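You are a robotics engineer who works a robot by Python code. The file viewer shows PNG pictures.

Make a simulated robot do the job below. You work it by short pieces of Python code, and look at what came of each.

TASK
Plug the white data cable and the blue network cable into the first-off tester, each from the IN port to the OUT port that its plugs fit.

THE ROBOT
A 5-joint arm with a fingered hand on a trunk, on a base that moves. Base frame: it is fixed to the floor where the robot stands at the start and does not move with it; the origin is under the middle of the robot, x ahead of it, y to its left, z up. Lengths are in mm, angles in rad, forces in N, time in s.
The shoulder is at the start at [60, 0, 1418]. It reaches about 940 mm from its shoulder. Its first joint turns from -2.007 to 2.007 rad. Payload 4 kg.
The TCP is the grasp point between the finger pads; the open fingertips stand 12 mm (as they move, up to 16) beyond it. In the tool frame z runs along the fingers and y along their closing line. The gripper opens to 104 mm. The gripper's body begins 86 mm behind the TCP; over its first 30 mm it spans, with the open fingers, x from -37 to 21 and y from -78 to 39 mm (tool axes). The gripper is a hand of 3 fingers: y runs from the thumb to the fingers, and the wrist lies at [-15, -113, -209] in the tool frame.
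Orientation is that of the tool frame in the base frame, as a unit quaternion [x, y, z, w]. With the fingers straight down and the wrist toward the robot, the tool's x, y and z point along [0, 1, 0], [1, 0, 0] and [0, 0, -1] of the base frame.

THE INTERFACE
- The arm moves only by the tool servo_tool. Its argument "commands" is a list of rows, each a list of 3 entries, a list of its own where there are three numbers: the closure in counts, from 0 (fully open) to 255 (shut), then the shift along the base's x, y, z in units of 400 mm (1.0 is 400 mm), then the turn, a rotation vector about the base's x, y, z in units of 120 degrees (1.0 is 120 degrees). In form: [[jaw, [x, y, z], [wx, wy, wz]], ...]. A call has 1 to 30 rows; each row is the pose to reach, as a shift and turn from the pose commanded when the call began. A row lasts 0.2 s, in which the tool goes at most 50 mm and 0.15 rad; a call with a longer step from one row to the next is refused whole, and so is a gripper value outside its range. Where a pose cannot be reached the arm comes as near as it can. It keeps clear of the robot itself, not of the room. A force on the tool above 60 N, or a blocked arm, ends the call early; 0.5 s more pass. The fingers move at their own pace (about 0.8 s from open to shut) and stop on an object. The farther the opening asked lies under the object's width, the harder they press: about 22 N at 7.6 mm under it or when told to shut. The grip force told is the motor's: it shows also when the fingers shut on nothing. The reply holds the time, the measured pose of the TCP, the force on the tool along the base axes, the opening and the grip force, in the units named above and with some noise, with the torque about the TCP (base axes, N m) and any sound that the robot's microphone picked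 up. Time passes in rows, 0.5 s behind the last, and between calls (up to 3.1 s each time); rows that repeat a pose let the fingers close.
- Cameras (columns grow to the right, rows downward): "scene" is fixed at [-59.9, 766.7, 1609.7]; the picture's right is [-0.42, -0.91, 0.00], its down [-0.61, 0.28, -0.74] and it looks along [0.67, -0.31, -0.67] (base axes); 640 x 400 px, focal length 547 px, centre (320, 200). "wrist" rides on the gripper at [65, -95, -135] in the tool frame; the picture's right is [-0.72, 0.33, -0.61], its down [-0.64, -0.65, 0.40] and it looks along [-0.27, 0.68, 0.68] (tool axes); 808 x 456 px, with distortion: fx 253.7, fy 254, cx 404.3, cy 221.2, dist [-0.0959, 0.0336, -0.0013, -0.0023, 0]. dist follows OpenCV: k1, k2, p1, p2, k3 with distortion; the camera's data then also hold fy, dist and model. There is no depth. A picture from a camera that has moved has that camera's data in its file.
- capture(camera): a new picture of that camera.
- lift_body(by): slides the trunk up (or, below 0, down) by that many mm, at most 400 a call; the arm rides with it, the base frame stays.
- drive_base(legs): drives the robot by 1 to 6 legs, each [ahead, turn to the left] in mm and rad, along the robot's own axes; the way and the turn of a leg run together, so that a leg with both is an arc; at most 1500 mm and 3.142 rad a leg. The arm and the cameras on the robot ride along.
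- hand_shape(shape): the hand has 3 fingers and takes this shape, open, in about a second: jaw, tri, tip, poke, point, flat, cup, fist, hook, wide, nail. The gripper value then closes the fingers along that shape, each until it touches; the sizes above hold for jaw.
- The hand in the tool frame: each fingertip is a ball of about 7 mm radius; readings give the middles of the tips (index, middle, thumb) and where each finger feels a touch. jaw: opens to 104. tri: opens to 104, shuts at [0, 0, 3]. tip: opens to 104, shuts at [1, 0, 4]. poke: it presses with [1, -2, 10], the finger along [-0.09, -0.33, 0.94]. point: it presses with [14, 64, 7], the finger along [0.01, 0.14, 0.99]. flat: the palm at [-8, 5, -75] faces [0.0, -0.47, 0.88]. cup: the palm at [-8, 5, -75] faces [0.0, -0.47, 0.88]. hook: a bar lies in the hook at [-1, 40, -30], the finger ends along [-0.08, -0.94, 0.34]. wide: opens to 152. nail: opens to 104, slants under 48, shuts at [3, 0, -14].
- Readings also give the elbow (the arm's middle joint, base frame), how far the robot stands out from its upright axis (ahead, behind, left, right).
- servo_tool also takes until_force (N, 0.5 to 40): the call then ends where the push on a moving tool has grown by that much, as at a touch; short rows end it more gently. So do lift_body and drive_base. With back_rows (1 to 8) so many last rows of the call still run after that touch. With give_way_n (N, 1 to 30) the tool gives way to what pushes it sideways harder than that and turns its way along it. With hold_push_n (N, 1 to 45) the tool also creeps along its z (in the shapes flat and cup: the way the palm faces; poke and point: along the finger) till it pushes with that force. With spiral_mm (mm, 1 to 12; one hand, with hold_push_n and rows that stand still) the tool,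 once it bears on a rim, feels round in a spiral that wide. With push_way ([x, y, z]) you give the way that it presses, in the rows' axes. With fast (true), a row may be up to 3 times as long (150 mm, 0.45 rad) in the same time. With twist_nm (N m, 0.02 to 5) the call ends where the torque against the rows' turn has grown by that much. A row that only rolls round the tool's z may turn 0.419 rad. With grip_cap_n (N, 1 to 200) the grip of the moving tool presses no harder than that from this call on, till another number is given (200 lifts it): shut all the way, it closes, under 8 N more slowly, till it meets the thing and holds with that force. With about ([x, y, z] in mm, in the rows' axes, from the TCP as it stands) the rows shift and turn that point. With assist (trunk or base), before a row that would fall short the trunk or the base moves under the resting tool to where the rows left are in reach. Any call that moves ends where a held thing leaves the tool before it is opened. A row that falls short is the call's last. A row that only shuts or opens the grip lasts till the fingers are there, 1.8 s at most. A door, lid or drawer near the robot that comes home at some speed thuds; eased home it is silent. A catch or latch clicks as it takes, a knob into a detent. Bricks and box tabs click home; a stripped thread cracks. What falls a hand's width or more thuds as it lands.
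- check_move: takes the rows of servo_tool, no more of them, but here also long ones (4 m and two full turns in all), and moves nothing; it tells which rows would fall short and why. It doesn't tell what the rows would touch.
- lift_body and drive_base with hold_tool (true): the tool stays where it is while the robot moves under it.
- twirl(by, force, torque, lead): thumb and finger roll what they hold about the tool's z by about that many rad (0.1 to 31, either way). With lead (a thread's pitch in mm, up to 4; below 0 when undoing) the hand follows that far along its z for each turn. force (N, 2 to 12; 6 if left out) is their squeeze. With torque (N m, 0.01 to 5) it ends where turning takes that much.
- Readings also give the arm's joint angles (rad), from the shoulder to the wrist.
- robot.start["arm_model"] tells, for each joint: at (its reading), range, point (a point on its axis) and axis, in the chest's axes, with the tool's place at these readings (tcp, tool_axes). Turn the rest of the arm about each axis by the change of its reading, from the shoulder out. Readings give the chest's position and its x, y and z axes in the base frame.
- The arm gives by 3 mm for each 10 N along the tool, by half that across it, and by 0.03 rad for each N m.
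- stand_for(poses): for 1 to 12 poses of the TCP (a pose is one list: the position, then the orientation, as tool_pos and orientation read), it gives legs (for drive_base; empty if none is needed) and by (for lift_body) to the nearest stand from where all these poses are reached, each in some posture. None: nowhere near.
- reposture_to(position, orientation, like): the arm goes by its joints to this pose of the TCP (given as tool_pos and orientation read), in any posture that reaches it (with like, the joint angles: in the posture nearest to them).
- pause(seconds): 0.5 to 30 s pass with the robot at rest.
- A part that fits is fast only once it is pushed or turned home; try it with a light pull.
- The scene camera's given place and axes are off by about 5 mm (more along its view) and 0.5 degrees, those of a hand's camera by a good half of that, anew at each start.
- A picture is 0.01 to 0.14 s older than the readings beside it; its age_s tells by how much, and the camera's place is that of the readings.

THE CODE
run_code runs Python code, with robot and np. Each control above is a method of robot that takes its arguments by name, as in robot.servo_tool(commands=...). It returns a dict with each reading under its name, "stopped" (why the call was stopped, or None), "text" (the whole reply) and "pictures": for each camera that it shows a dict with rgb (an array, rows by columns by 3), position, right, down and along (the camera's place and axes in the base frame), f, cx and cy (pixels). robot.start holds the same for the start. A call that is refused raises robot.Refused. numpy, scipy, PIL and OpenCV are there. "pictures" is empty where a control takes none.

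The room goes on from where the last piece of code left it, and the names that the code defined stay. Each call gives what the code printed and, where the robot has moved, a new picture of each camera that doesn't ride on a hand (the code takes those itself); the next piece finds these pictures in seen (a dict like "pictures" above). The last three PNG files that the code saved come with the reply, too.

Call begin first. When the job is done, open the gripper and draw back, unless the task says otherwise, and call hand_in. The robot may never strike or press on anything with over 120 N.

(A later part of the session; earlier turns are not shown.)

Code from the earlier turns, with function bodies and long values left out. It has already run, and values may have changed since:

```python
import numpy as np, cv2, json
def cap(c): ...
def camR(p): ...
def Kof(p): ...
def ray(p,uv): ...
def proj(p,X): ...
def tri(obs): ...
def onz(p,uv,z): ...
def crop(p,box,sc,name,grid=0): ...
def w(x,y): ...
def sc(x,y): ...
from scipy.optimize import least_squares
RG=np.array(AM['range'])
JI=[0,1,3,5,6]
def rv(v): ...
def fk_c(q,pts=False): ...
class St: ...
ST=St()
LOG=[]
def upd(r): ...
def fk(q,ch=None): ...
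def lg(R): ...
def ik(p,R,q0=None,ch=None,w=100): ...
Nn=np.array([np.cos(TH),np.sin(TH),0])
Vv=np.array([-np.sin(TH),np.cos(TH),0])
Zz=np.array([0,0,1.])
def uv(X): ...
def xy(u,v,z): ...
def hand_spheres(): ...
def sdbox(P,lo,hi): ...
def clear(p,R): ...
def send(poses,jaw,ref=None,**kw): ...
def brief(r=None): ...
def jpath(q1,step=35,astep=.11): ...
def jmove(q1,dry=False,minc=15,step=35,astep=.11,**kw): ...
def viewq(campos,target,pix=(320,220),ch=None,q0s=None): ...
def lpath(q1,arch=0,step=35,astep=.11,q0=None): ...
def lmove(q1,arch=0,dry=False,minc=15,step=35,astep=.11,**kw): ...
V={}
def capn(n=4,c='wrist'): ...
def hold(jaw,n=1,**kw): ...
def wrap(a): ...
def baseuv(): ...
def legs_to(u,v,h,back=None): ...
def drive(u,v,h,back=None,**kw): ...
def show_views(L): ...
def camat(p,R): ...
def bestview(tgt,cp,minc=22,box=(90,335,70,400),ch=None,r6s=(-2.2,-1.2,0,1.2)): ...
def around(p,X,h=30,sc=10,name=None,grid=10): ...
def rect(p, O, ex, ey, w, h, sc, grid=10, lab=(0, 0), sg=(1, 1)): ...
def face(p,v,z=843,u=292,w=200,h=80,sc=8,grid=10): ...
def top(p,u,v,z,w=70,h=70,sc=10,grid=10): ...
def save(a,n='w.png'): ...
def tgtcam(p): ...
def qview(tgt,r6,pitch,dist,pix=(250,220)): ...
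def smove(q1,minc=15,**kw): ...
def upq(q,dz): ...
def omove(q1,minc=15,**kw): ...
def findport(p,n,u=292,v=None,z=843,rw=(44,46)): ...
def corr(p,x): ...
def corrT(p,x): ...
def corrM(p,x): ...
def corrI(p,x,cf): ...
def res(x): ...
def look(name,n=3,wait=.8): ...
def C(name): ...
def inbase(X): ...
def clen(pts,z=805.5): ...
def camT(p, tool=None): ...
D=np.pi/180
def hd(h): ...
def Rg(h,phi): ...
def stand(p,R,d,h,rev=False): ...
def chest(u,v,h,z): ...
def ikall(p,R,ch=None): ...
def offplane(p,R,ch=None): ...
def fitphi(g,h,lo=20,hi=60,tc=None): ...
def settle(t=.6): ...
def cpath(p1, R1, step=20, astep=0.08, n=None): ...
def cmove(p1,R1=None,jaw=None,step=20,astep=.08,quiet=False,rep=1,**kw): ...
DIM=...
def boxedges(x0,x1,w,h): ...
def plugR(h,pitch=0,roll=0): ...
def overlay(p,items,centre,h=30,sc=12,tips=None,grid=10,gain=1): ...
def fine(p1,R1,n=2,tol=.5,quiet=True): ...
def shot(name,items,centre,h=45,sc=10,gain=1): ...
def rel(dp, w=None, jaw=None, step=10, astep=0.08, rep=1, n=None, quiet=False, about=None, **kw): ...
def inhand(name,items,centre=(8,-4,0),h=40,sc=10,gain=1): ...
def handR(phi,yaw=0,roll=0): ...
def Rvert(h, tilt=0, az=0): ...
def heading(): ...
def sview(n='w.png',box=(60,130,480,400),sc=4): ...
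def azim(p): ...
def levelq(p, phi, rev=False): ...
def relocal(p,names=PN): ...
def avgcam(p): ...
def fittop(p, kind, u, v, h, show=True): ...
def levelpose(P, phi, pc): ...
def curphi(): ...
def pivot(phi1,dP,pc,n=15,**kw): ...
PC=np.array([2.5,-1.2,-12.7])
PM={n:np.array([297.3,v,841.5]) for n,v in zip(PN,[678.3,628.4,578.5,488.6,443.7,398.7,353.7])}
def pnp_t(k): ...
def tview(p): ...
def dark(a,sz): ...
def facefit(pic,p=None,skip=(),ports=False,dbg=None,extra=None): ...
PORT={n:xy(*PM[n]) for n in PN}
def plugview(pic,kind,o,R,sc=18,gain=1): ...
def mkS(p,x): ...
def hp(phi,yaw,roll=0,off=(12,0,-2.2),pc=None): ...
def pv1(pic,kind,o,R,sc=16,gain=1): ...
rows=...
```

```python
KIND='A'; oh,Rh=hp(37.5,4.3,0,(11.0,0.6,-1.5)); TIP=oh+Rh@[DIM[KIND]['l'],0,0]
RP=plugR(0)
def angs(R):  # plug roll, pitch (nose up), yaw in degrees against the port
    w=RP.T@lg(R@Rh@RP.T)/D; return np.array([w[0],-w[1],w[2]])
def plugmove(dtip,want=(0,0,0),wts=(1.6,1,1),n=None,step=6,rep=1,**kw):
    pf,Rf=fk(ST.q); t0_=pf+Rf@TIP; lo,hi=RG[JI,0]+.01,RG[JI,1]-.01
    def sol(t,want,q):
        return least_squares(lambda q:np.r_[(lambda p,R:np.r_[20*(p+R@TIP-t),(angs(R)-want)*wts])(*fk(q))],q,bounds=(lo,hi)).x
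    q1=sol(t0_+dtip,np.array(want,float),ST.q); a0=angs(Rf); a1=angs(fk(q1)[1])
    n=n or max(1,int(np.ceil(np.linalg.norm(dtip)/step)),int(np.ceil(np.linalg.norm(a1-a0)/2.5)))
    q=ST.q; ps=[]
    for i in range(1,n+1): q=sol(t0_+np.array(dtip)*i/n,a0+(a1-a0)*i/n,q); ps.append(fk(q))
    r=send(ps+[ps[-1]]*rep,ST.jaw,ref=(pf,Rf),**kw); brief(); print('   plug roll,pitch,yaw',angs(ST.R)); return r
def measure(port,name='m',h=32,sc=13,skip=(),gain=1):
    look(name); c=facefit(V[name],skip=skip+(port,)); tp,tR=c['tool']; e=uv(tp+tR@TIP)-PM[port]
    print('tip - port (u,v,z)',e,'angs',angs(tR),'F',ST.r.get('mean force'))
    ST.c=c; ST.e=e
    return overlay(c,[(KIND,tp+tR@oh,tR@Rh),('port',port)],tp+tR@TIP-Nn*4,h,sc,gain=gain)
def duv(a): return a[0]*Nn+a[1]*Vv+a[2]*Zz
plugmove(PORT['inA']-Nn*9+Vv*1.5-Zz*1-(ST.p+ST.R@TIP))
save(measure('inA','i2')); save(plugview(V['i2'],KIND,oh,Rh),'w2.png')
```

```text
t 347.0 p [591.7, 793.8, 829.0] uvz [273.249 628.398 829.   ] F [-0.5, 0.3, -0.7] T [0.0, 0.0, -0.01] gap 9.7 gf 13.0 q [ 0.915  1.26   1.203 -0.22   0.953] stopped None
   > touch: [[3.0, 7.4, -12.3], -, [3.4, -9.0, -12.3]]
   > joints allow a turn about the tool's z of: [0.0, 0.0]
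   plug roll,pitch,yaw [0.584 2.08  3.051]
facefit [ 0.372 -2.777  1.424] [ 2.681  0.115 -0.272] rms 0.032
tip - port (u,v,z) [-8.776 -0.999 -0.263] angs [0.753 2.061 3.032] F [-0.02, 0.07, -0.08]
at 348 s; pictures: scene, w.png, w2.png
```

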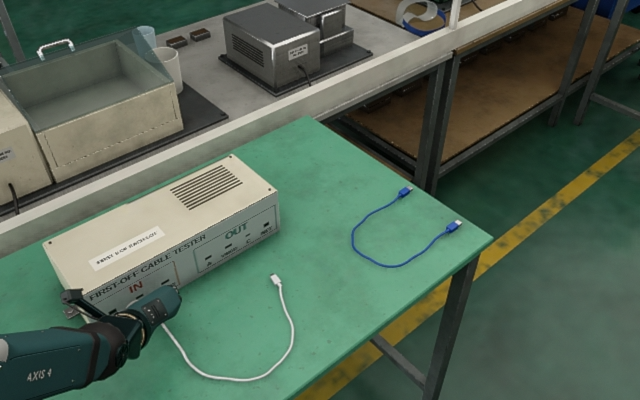

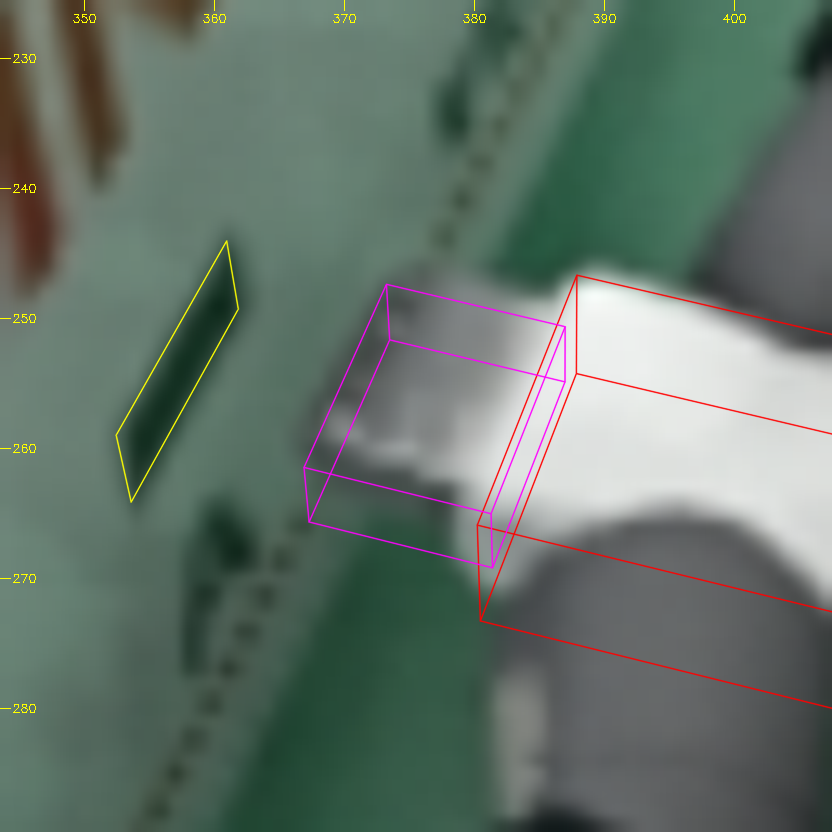

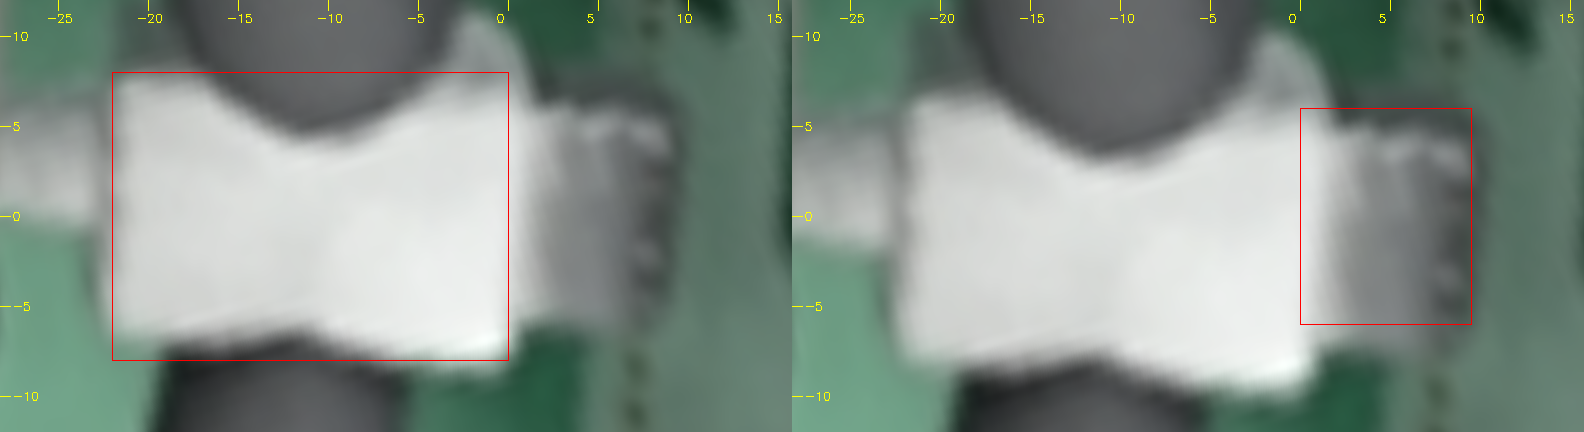

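```python
def sethand(phi,yaw,roll,off):
    global oh,Rh,TIP
    oh,Rh=hp(phi,yaw,roll,off); TIP=oh+Rh@[DIM[KIND]['l'],0,0]
sethand(33,3.3,0,(11.6,0.2,-1.5))
a=plugview(V['i2'],KIND,oh,Rh)
tp,tR=ST.c['tool']; e=uv(tp+tR@TIP)-PM['inA']; print(e,angs(tR))
plugmove(duv(np.array([-4,0,0])-e),wts=(1.6,.8,1))
b=measure('inA','i3'); save(b); save(np.vstack([a,plugview(V['i3'],KIND,oh,Rh)]),'w2.png')
```

```text
[-8.142 -1.759  1.407] [0.591 6.551 1.997]
t 348.8 p [596.5, 795.2, 828.4] uvz [278.249 628.452 828.4  ] F [-0.2, 0.4, 0.8] T [0.01, 0.04, -0.02] gap 9.7 gf 13.2 q [ 0.909  1.265  1.164 -0.147  0.904] stopped None
   > touch: [[2.9, 6.7, -12.1], -, [4.3, -8.8, -11.7]]
   > joints allow a turn about the tool's z of: [0.0, 0.0]
   plug roll,pitch,yaw [0.922 3.56  4.063]
facefit [-0.286 -1.966  0.484] [-0.589 -0.052 -2.117] rms 0.034
tip - port (u,v,z) [-3.694 -0.261 -0.359] angs [1.017 3.603 3.926] F [-0.04, 0.05, 0.02]
at 350 s; pictures: scene, w.png, w2.png
```

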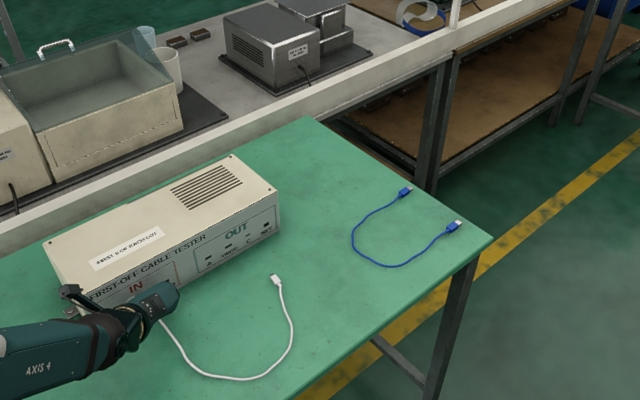

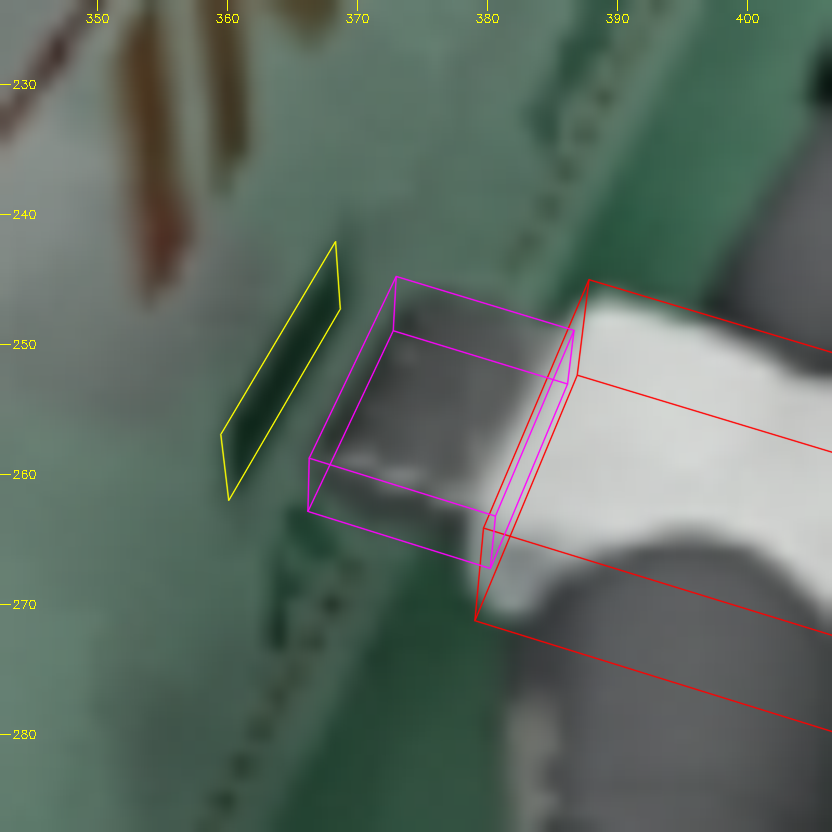

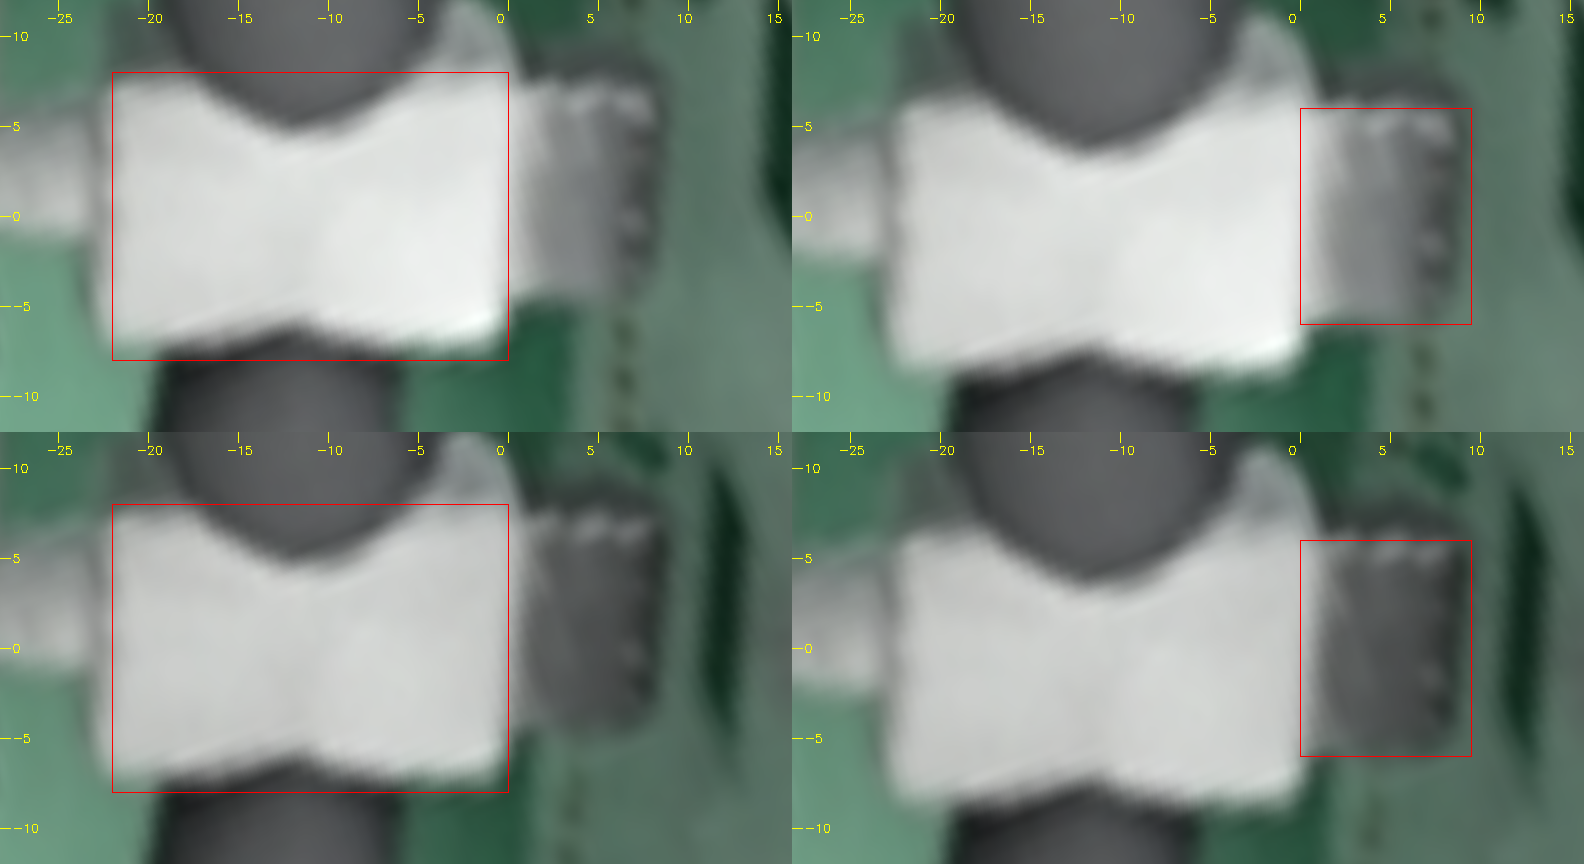

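```python
rel(duv([0,0.2,0.35]),about=TIP,quiet=True)
r=rel(Nn*9,about=TIP,step=.5,until_force=2.5)
save(measure('inA','i4')); save(plugview(V['i4'],KIND,oh,Rh),'w2.png')
```

```text
t 353.4 p [601.8, 796.9, 829.8] uvz [283.811 628.66  829.8  ] F [-0.9, -0.2, 0.4] T [0.01, -0.01, -0.03] gap 9.7 gf 12.7 q [ 0.904  1.271  1.147 -0.138  0.909] stopped stopped in row 14: the force on the tool changed by as much as was asked; the commanded pose now lies on the row's line, as far along as the tool got
   > touch: [[2.9, 7.2, -11.3], -, [4.1, -9.2, -11.6]]
   > joints allow a turn about the tool's z of: [0.0, 0.0]
   > stopped in row 14: the force on the tool changed by as much as was asked; the commanded pose now lies on the row's line, as far along as the tool got
facefit [-0.119 -1.991  0.479] [ 1.551 -0.66  -1.27 ] rms 0.037
tip - port (u,v,z) [1.721 0.653 0.479] angs [1.186 3.761 4.137] F [-0.65, -0.09, 0.14]
at 354 s; pictures: scene, w.png, w2.png
```

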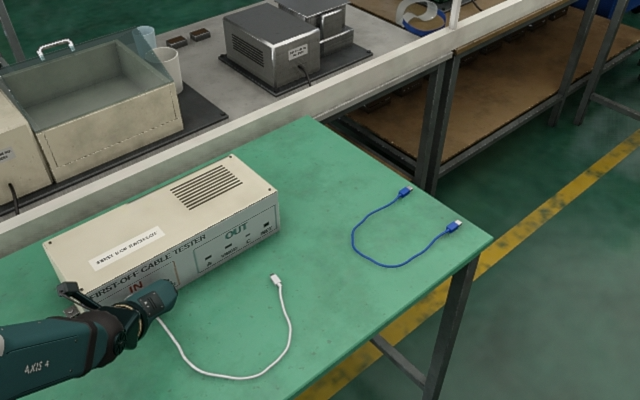

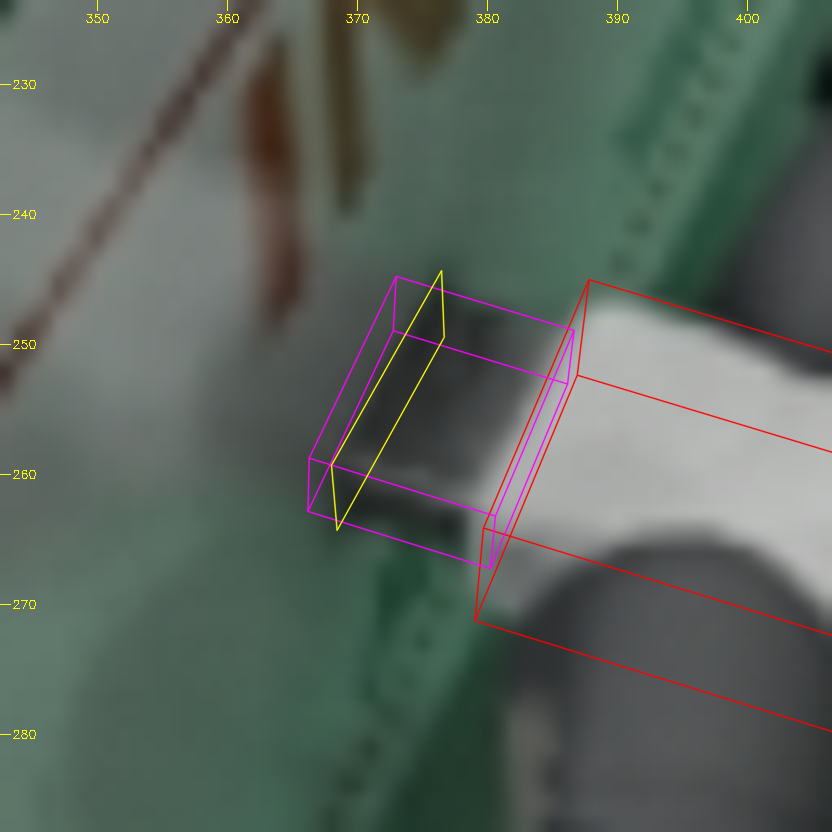

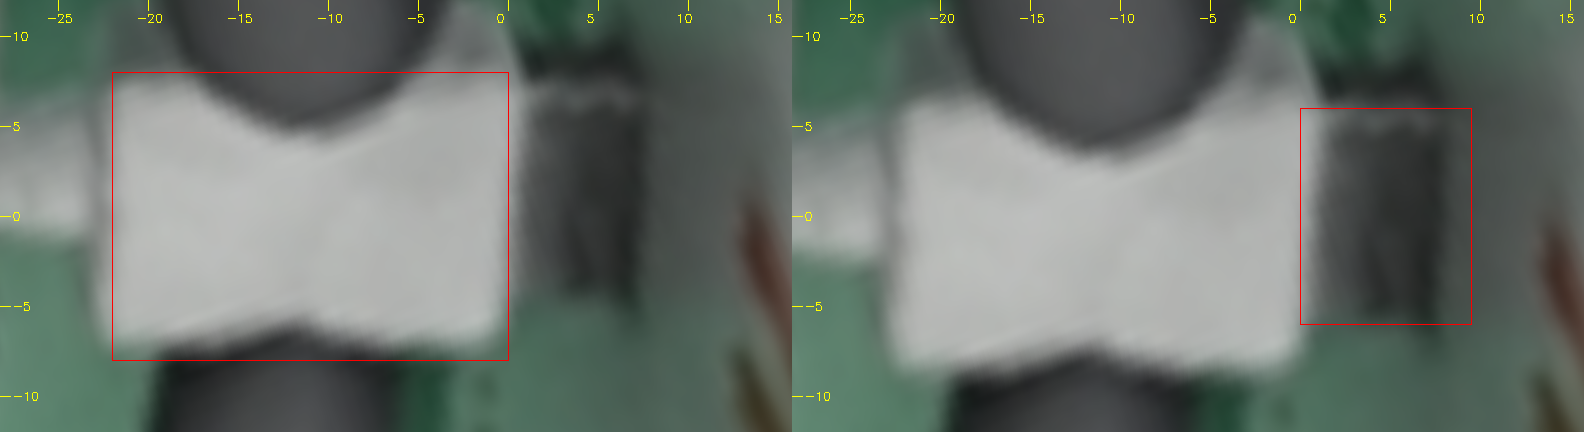

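```python
rel(duv([0,-0.4,-0.2]),about=TIP,quiet=True)
r=rel(Nn*9,about=TIP,step=.5,until_force=7)
save(measure('inA','i5')); save(plugview(V['i5'],KIND,oh,Rh),'w2.png'); brief()
```

```text
t 357.4 p [603.9, 796.2, 829.0] uvz [285.644 627.42  829.   ] F [-2.6, -2.4, 0.7] T [0.02, -0.07, 0.01] gap 9.8 gf 13.8 q [ 0.902  1.278  1.133 -0.131  0.913] stopped stopped in row 11: the force on the tool changed by as much as was asked; the commanded pose now lies on the row's line, as far along as the tool got
   > touch: [[3.4, 7.2, -11.7], -, [2.2, -9.5, -12.9]]
   > joints allow a turn about the tool's z of: [0.0, 0.0]
   > stopped in row 11: the force on the tool changed by as much as was asked; the commanded pose now lies on the row's line, as far along as the tool got
facefit [ 1.013 -2.058  1.225] [3.187 1.711 0.059] rms 0.036
tip - port (u,v,z) [4.462 0.018 0.545] angs [1.343 3.872 4.171] F [-2.29, -1.73, 0.81]
t 358.1 p [603.9, 796.2, 829.0] uvz [285.644 627.42  829.   ] F [-2.2, -0.9, 0.5] T [0.04, -0.06, 0.01] gap 9.7 gf 13.1 q [ 0.901  1.278  1.133 -0.131  0.913] stopped None
   > mean force: [-2.29, -1.73, 0.81]
   > touch: [[2.5, 7.0, -12.0], -, [2.1, -8.6, -11.3]]
at 358 s; pictures: scene, w.png, w2.png
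```

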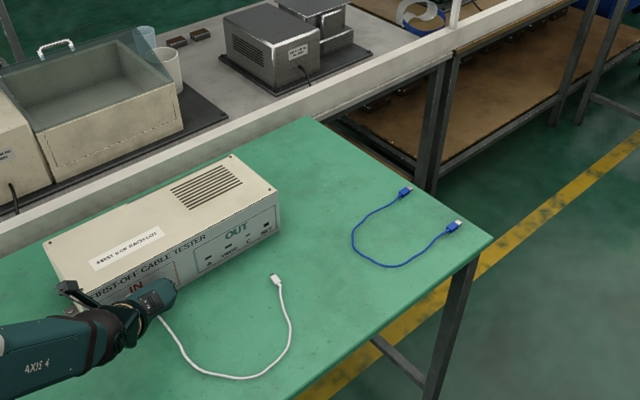

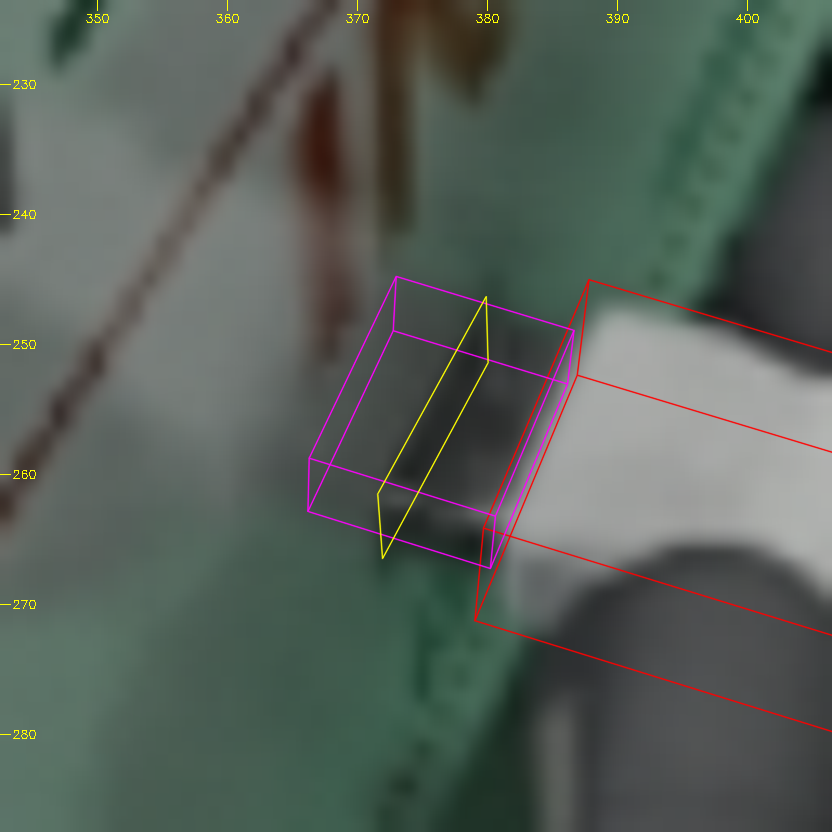

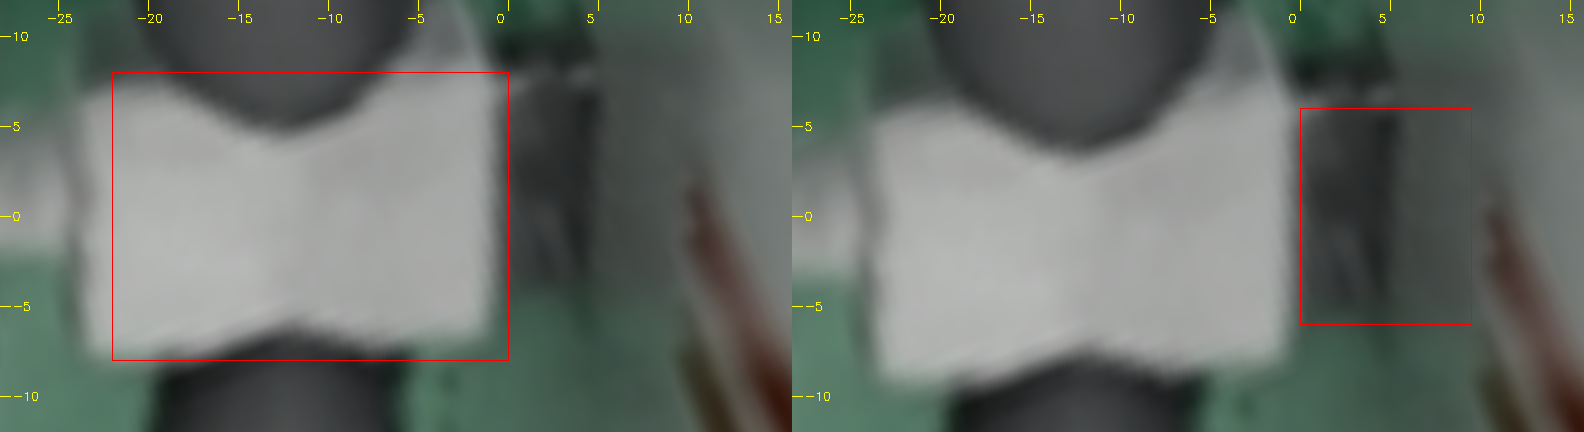

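```python
def Fuv(): return np.array([Nn,Vv,Zz])@np.array(ST.r.get('mean force',ST.r['contact_force']))
hold(255,2,grip_cap_n=18); brief(); print(Fuv())
r=rel(Nn*9,about=TIP,step=.5,until_force=12)
save(measure('inA','i6')); save(plugview(V['i6'],KIND,oh,Rh),'w2.png'); brief(); print(Fuv())
```

```text
t 358.8 p [602.8, 795.8, 830.1] uvz [284.477 627.331 830.1  ] F [-2.4, -2.7, 0.0] T [0.01, -0.03, 0.01] gap 9.4 gf 17.7 q [ 0.902  1.278  1.133 -0.131  0.913] stopped None
   > mean force: [-2.46, -2.21, 0.07]
   > touch: [[3.9, 7.0, -10.8], -, [3.6, -8.7, -11.0]]
   > joints allow a turn about the tool's z of: [0.0, 0.0]
[-2.965 -1.465  0.07 ]
t 363.0 p [608.8, 799.5, 828.8] uvz [291.253 629.276 828.8  ] F [-11.3, -6.8, -1.8] T [0.0, -0.1, 0.02] gap 10.4 gf 17.8 q [ 0.894  1.288  1.11  -0.113  0.92 ] stopped None
   > touch: [[1.3, 6.4, -12.5], -, [2.5, -9.1, -12.8]]
   > joints allow a turn about the tool's z of: [0.0, 0.0]
facefit [ 0.718 -3.041  1.233] [ 3.914  1.896 -0.322] rms 0.04
tip - port (u,v,z) [9.922 0.666 0.2  ] angs [1.693 3.992 4.295] F [-11.63, -7.37, -1.24]
t 363.8 p [608.8, 799.6, 828.8] uvz [291.28  629.373 828.8  ] F [-11.1, -7.2, -1.0] T [0.04, -0.16, 0.01] gap 10.4 gf 17.9 q [ 0.894  1.288  1.11  -0.113  0.92 ] stopped None
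   > mean force: [-11.63, -7.37, -1.24]
   > touch: [[1.8, 7.0, -12.1], -, [2.8, -8.8, -12.3]]
[-13.186  -3.961  -1.24 ]
at 364 s; pictures: scene, w.png, w2.png
```

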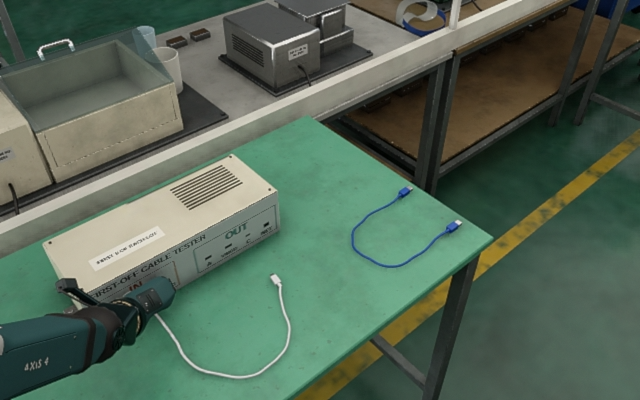

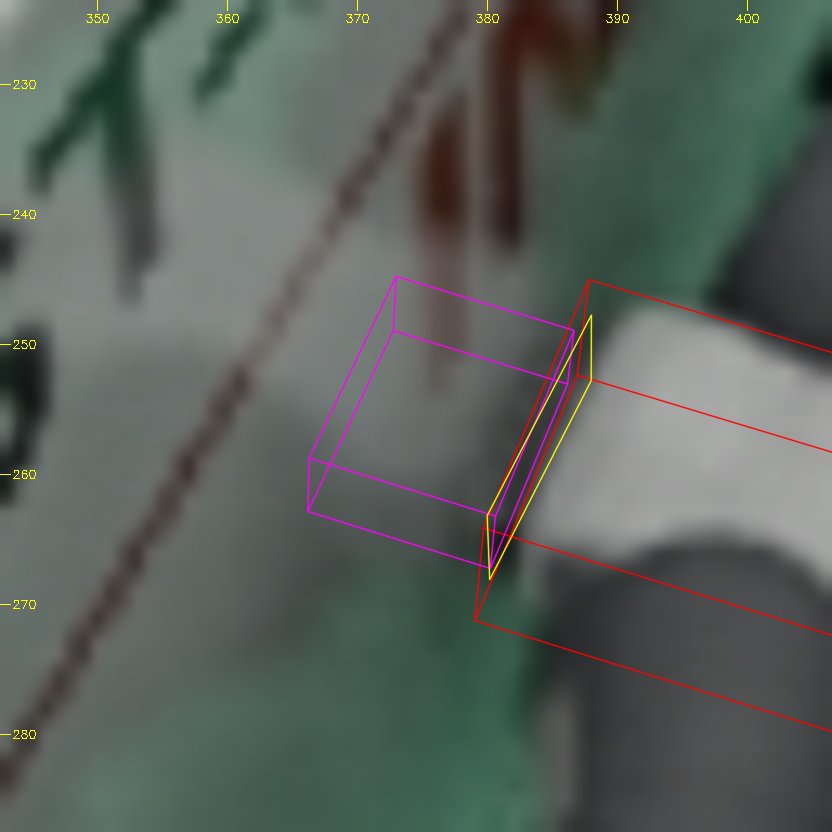

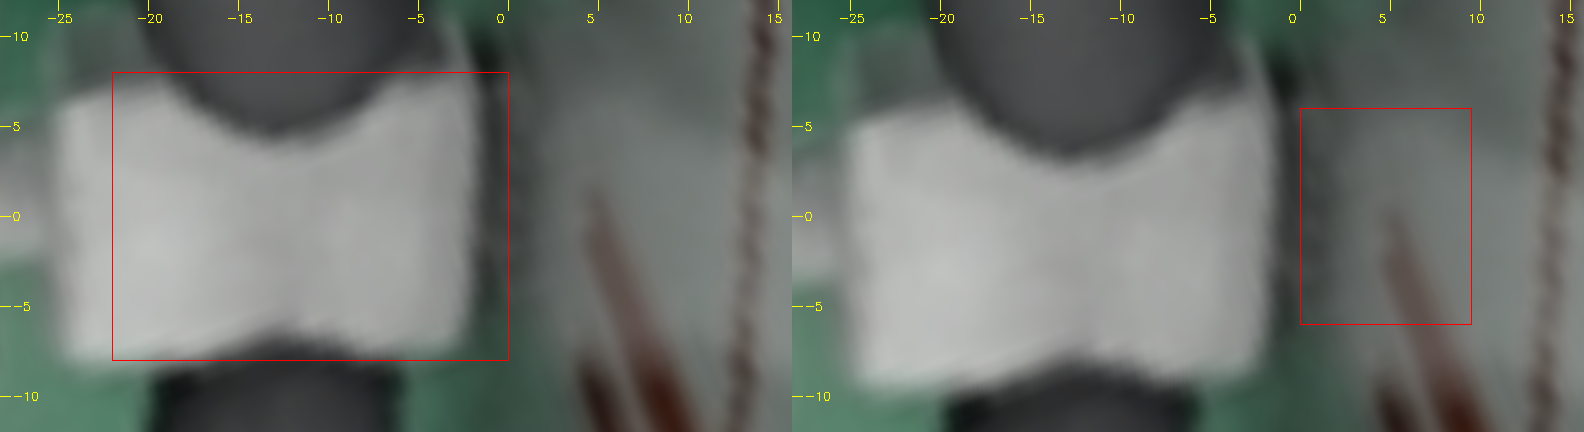

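```python
hold(255,1,grip_cap_n=200)
rel(duv([0,-0.8,-0.2]),about=TIP,quiet=True,rep=2); print(Fuv())
for i in range(3):
    r=rel(Nn*1.2,about=TIP,step=.4,until_force=8,rep=2); print(Fuv())
    if Fuv()[0]<-20: break
save(measure('inA','i7')); save(plugview(V['i7'],KIND,oh,Rh),'w2.png'); brief(); print(Fuv())
```

```text
[-11.052  -0.53    0.48 ]
t 366.3 p [609.5, 799.0, 829.5] uvz [291.792 628.606 829.5  ] F [-9.3, -1.0, 1.2] T [0.02, -0.13, 0.0] gap 9.8 gf 21.4 q [ 0.894  1.295  1.098 -0.11   0.92 ] stopped None
   > mean force: [-10.07, -1.07, 1.0]
   > touch: [[3.7, 6.1, -11.7], -, [2.9, -8.6, -11.5]]
   > joints allow a turn about the tool's z of: [0.0, 0.0]
[-9.986  1.685  1.   ]
t 367.7 p [609.8, 799.1, 829.2] uvz [292.108 628.622 829.2  ] F [-14.3, -2.5, 1.0] T [0.06, -0.16, -0.01] gap 9.9 gf 21.7 q [ 0.894  1.297  1.094 -0.108  0.922] stopped None
   > mean force: [-14.25, -3.0, 0.46]
   > touch: [[3.8, 6.6, -11.8], -, [3.6, -9.3, -11.9]]
   > joints allow a turn about the tool's z of: [0.0, 0.0]
[-14.531   0.953   0.46 ]
t 369.1 p [610.0, 799.3, 829.3] uvz [292.354 628.76  829.3  ] F [-16.8, -4.0, -0.4] T [0.02, -0.2, -0.02] gap 9.9 gf 21.8 q [ 0.892  1.297  1.094 -0.106  0.922] stopped None
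   > mean force: [-16.78, -3.48, -0.31]
   > touch: [[4.4, 6.0, -10.3], -, [3.2, -9.1, -11.9]]
   > joints allow a turn about the tool's z of: [0.0, 0.0]
[-17.097   1.173  -0.31 ]
facefit [ 0.537 -1.583  0.058] [ 3.726  0.371 -1.858] rms 0.039
tip - port (u,v,z) [11.932  0.698 -0.198] angs [1.754 4.142 4.323] F [-16.84, -3.74, -1.11]
t 369.9 p [610.0, 799.3, 829.2] uvz [292.354 628.76  829.2  ] F [-17.4, -4.2, -1.1] T [0.04, -0.2, -0.01] gap 9.9 gf 22.3 q [ 0.892  1.297  1.094 -0.106  0.922] stopped None
   > mean force: [-16.84, -3.74, -1.11]
   > touch: [[4.1, 7.3, -10.6], -, [3.0, -8.3, -11.6]]
[-17.225   0.939  -1.11 ]
at 370 s; pictures: scene, w.png, w2.png
```

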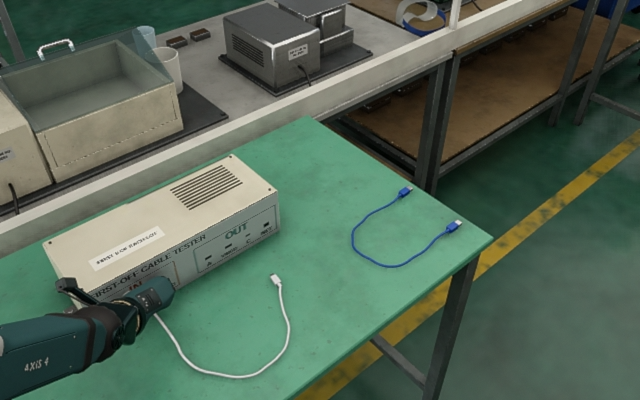

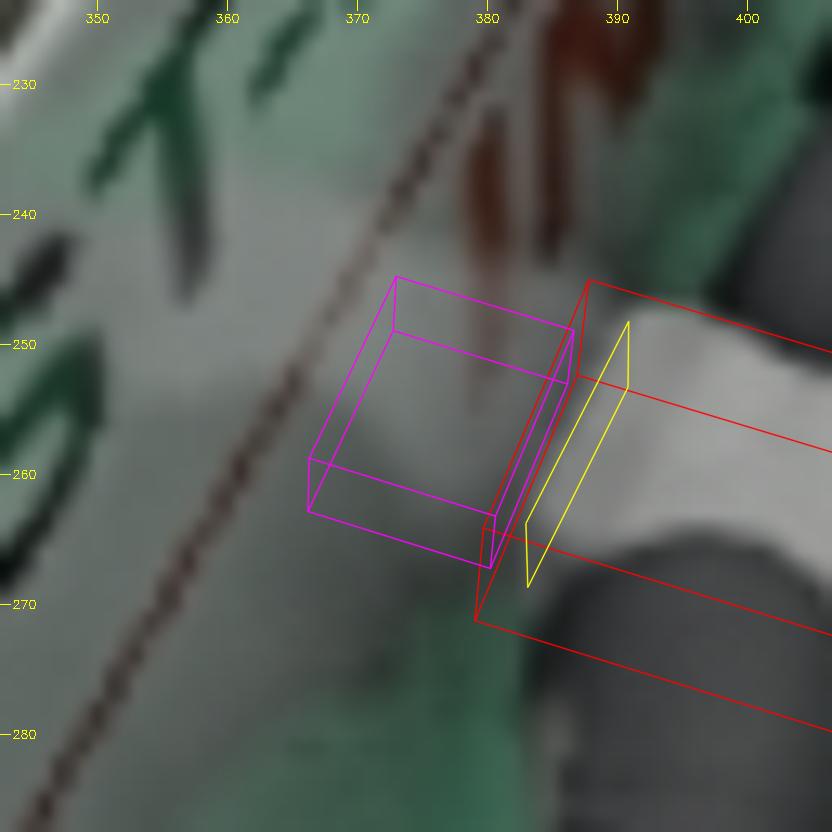

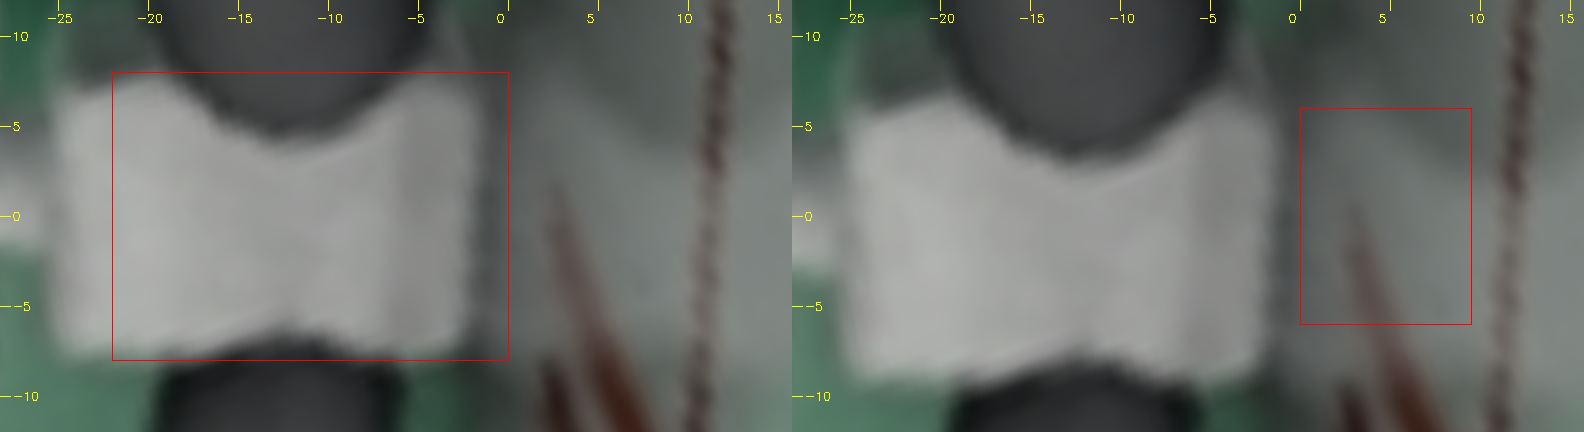

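```python
r=rel(Nn*1.2,about=TIP,step=.4,until_force=8,rep=2); print(Fuv())
print([ (i,l) for i,t in enumerate(LOG) for l in t.split('\n') if 'heard' in l])
for i in range(10):
    rel(-Nn*.9,about=TIP,step=.45,rep=2,quiet=True); print(Fuv(),uv(ST.p))
    if Fuv()[0]>1.8: break
save(measure('inA','i8')); save(plugview(V['i8'],KIND,oh,Rh),'w2.png')
```

```text
t 371.3 p [611.8, 800.1, 828.6] uvz [294.303 629.045 828.6  ] F [-16.1, -1.5, 1.2] T [0.01, -0.18, -0.11] gap 9.8 gf 22.0 q [ 0.892  1.3    1.084 -0.101  0.923] stopped None
   > mean force: [-17.71, -1.88, 0.49]
   > touch: [[1.5, 6.7, -10.2], -, [0.5, -9.2, -11.8]]
   > joints allow a turn about the tool's z of: [0.0, 0.0]
[-17.561   2.965   0.49 ]
[(150, 'heard: thud'), (214, 'heard: snap')]
[-12.678   3.083   1.34 ] [294.303 629.045 828.6  ]
[-9.759  4.051  1.19 ] [294.153 628.88  828.7  ]
[-5.228  3.136  1.42 ] [293.795 629.084 828.8  ]
[-5.382  2.587  0.85 ] [293.918 629.153 828.8  ]
[-6.079  3.063  1.25 ] [293.918 629.153 828.7  ]
[-4.366  0.579  0.64 ] [293.645 628.918 828.7  ]
[-3.337  1.879  0.59 ] [293.425 628.876 828.6  ]
[-0.161  1.613  0.14 ] [293.244 629.342 828.3  ]
[2.707 1.028 0.09 ] [292.439 628.321 829.7  ]
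facefit [ 1.026 -2.107  0.058] [ 2.783  1.215 -1.085] rms 0.038
tip - port (u,v,z) [11.674  0.57  -0.196] angs [1.171 3.958 4.54 ] F [2.74, 2.01, 0.21]
at 380 s; pictures: scene, w.png, w2.png
```

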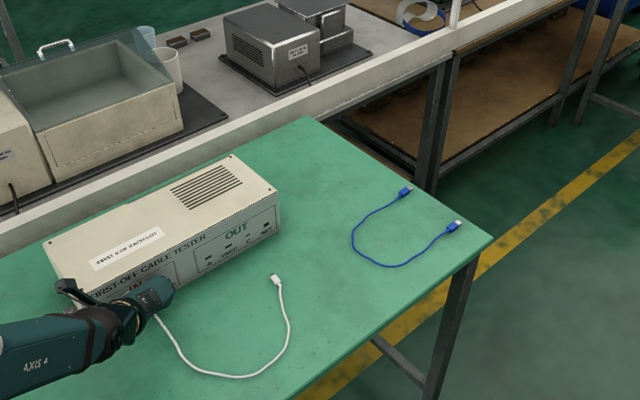

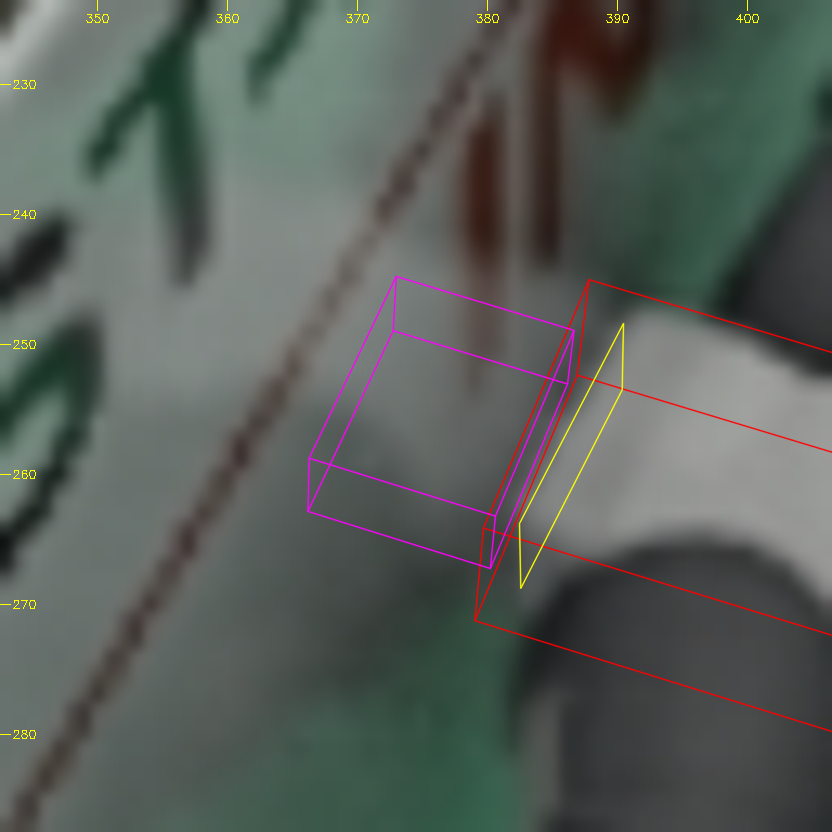

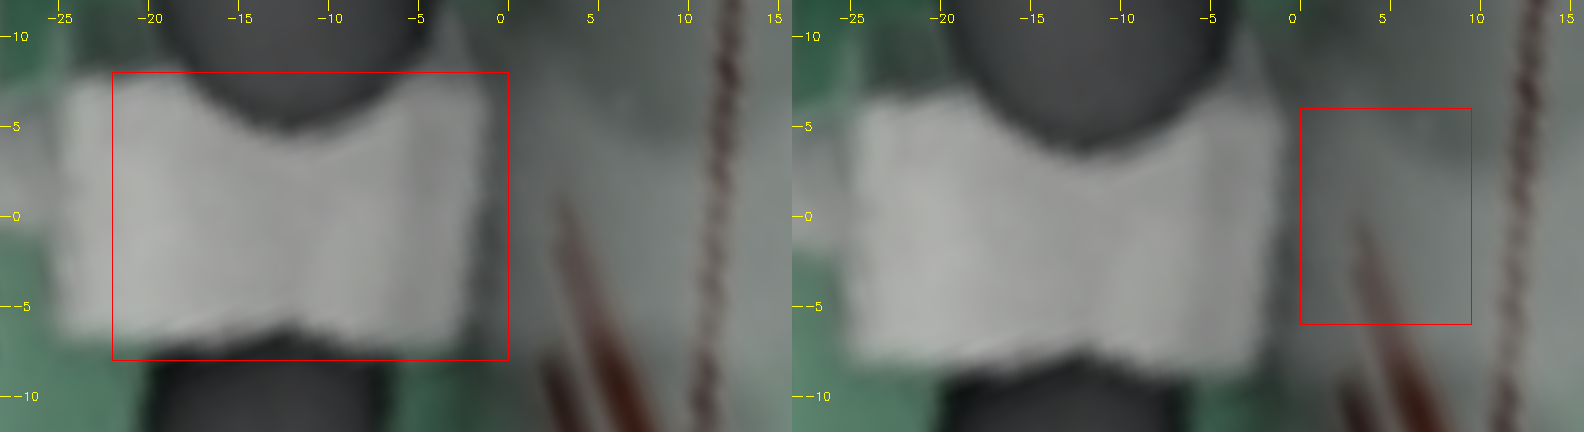

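```python
print(len(LOG)); print(LOG[214])
rel(Nn*.8+Vv*.3,about=TIP,step=.45,rep=2,quiet=True); print(Fuv())
r=send([(ST.p,ST.R)]*4,[225,205,190,190]); brief()
rel(-Nn*12+Zz*14,step=3); rel(-Nn*40+Zz*50,step=10)
p=look('a_done'); crop(p,(200,120,500,400),5,'w.png',20)
sview('w2.png',(60,220,320,400),6)
```

```text
230
clock: 364.9
tool_pos: [609.5, 799.2, 829.6]
orientation: [0.938, 0.134, 0.313, -0.06]
contact_force: [-10.8, -2.6, 0.2]
mean force: [-10.5, -3.49, 0.48]
torque: [0.03, -0.13, 0.0]
finger_gap: 9.9
finger_force: 21.7
shape: nail
fingertips: [[4.4, 11.1, -14.6], [-9.1, -2.1, -59.3], [3.1, -13.9, -14.7]]
touch: [[3.5, 6.8, -12.4], -, [3.7, -9.2, -12.1]]
joint angles: [0.894, 1.293, 0.0, 1.1, 0.0, -0.11, 0.92]
elbow: [224.7, 1015.3, 1222.9]
joints allow a turn about the tool's z of: [0.0, 0.0]
trunk travel left (down, up): [-680.0, 310.0]
robot x, y, heading: [-112.8, 1179.7, 0.302]
stands out: [582.0, 286.0, 326.0, 638.0]
chest position: [-115.0, 1181.9, 1165.4]
chest axes: [[0.9537, 0.3007, 0.001], [-0.3007, 0.9537, 0.0001], [-0.0009, -0.0004, 1.0]]
heard: snap
[ 1.116  1.91  -0.11 ]
t 382.9 p [609.7, 798.5, 829.7] uvz [291.85  628.071 829.7  ] F [0.3, -0.8, -0.1] T [0.0, 0.03, 0.03] gap 26.2 gf 0.2 q [ 0.895  1.292  1.105 -0.117  0.915] stopped None
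   > mean force: [0.0, 0.2, 0.36]
   > touch: [-, [-12.7, -1.1, -25.0], -]
   > joints allow a turn about the tool's z of: [0.0, 0.0]
t 384.6 p [599.3, 796.3, 841.7] uvz [281.242 628.756 841.7  ] F [-0.2, -0.1, 0.8] T [0.0, 0.01, 0.01] gap 26.1 gf 0.0 q [ 0.906  1.237  1.176 -0.136  0.908] stopped None
   > joints allow a turn about the tool's z of: [0.0, 0.0]
t 386.5 p [559.6, 784.5, 893.2] uvz [239.83  628.097 893.2  ] F [0.9, 0.4, 0.2] T [0.01, -0.02, -0.03] gap 26.1 gf 0.1 q [ 0.948  1.054  1.388 -0.162  0.881] stopped None
   > joints allow a turn about the tool's z of: [0.0, 0.0]
at 387 s; pictures: scene, w.png, w2.png
```

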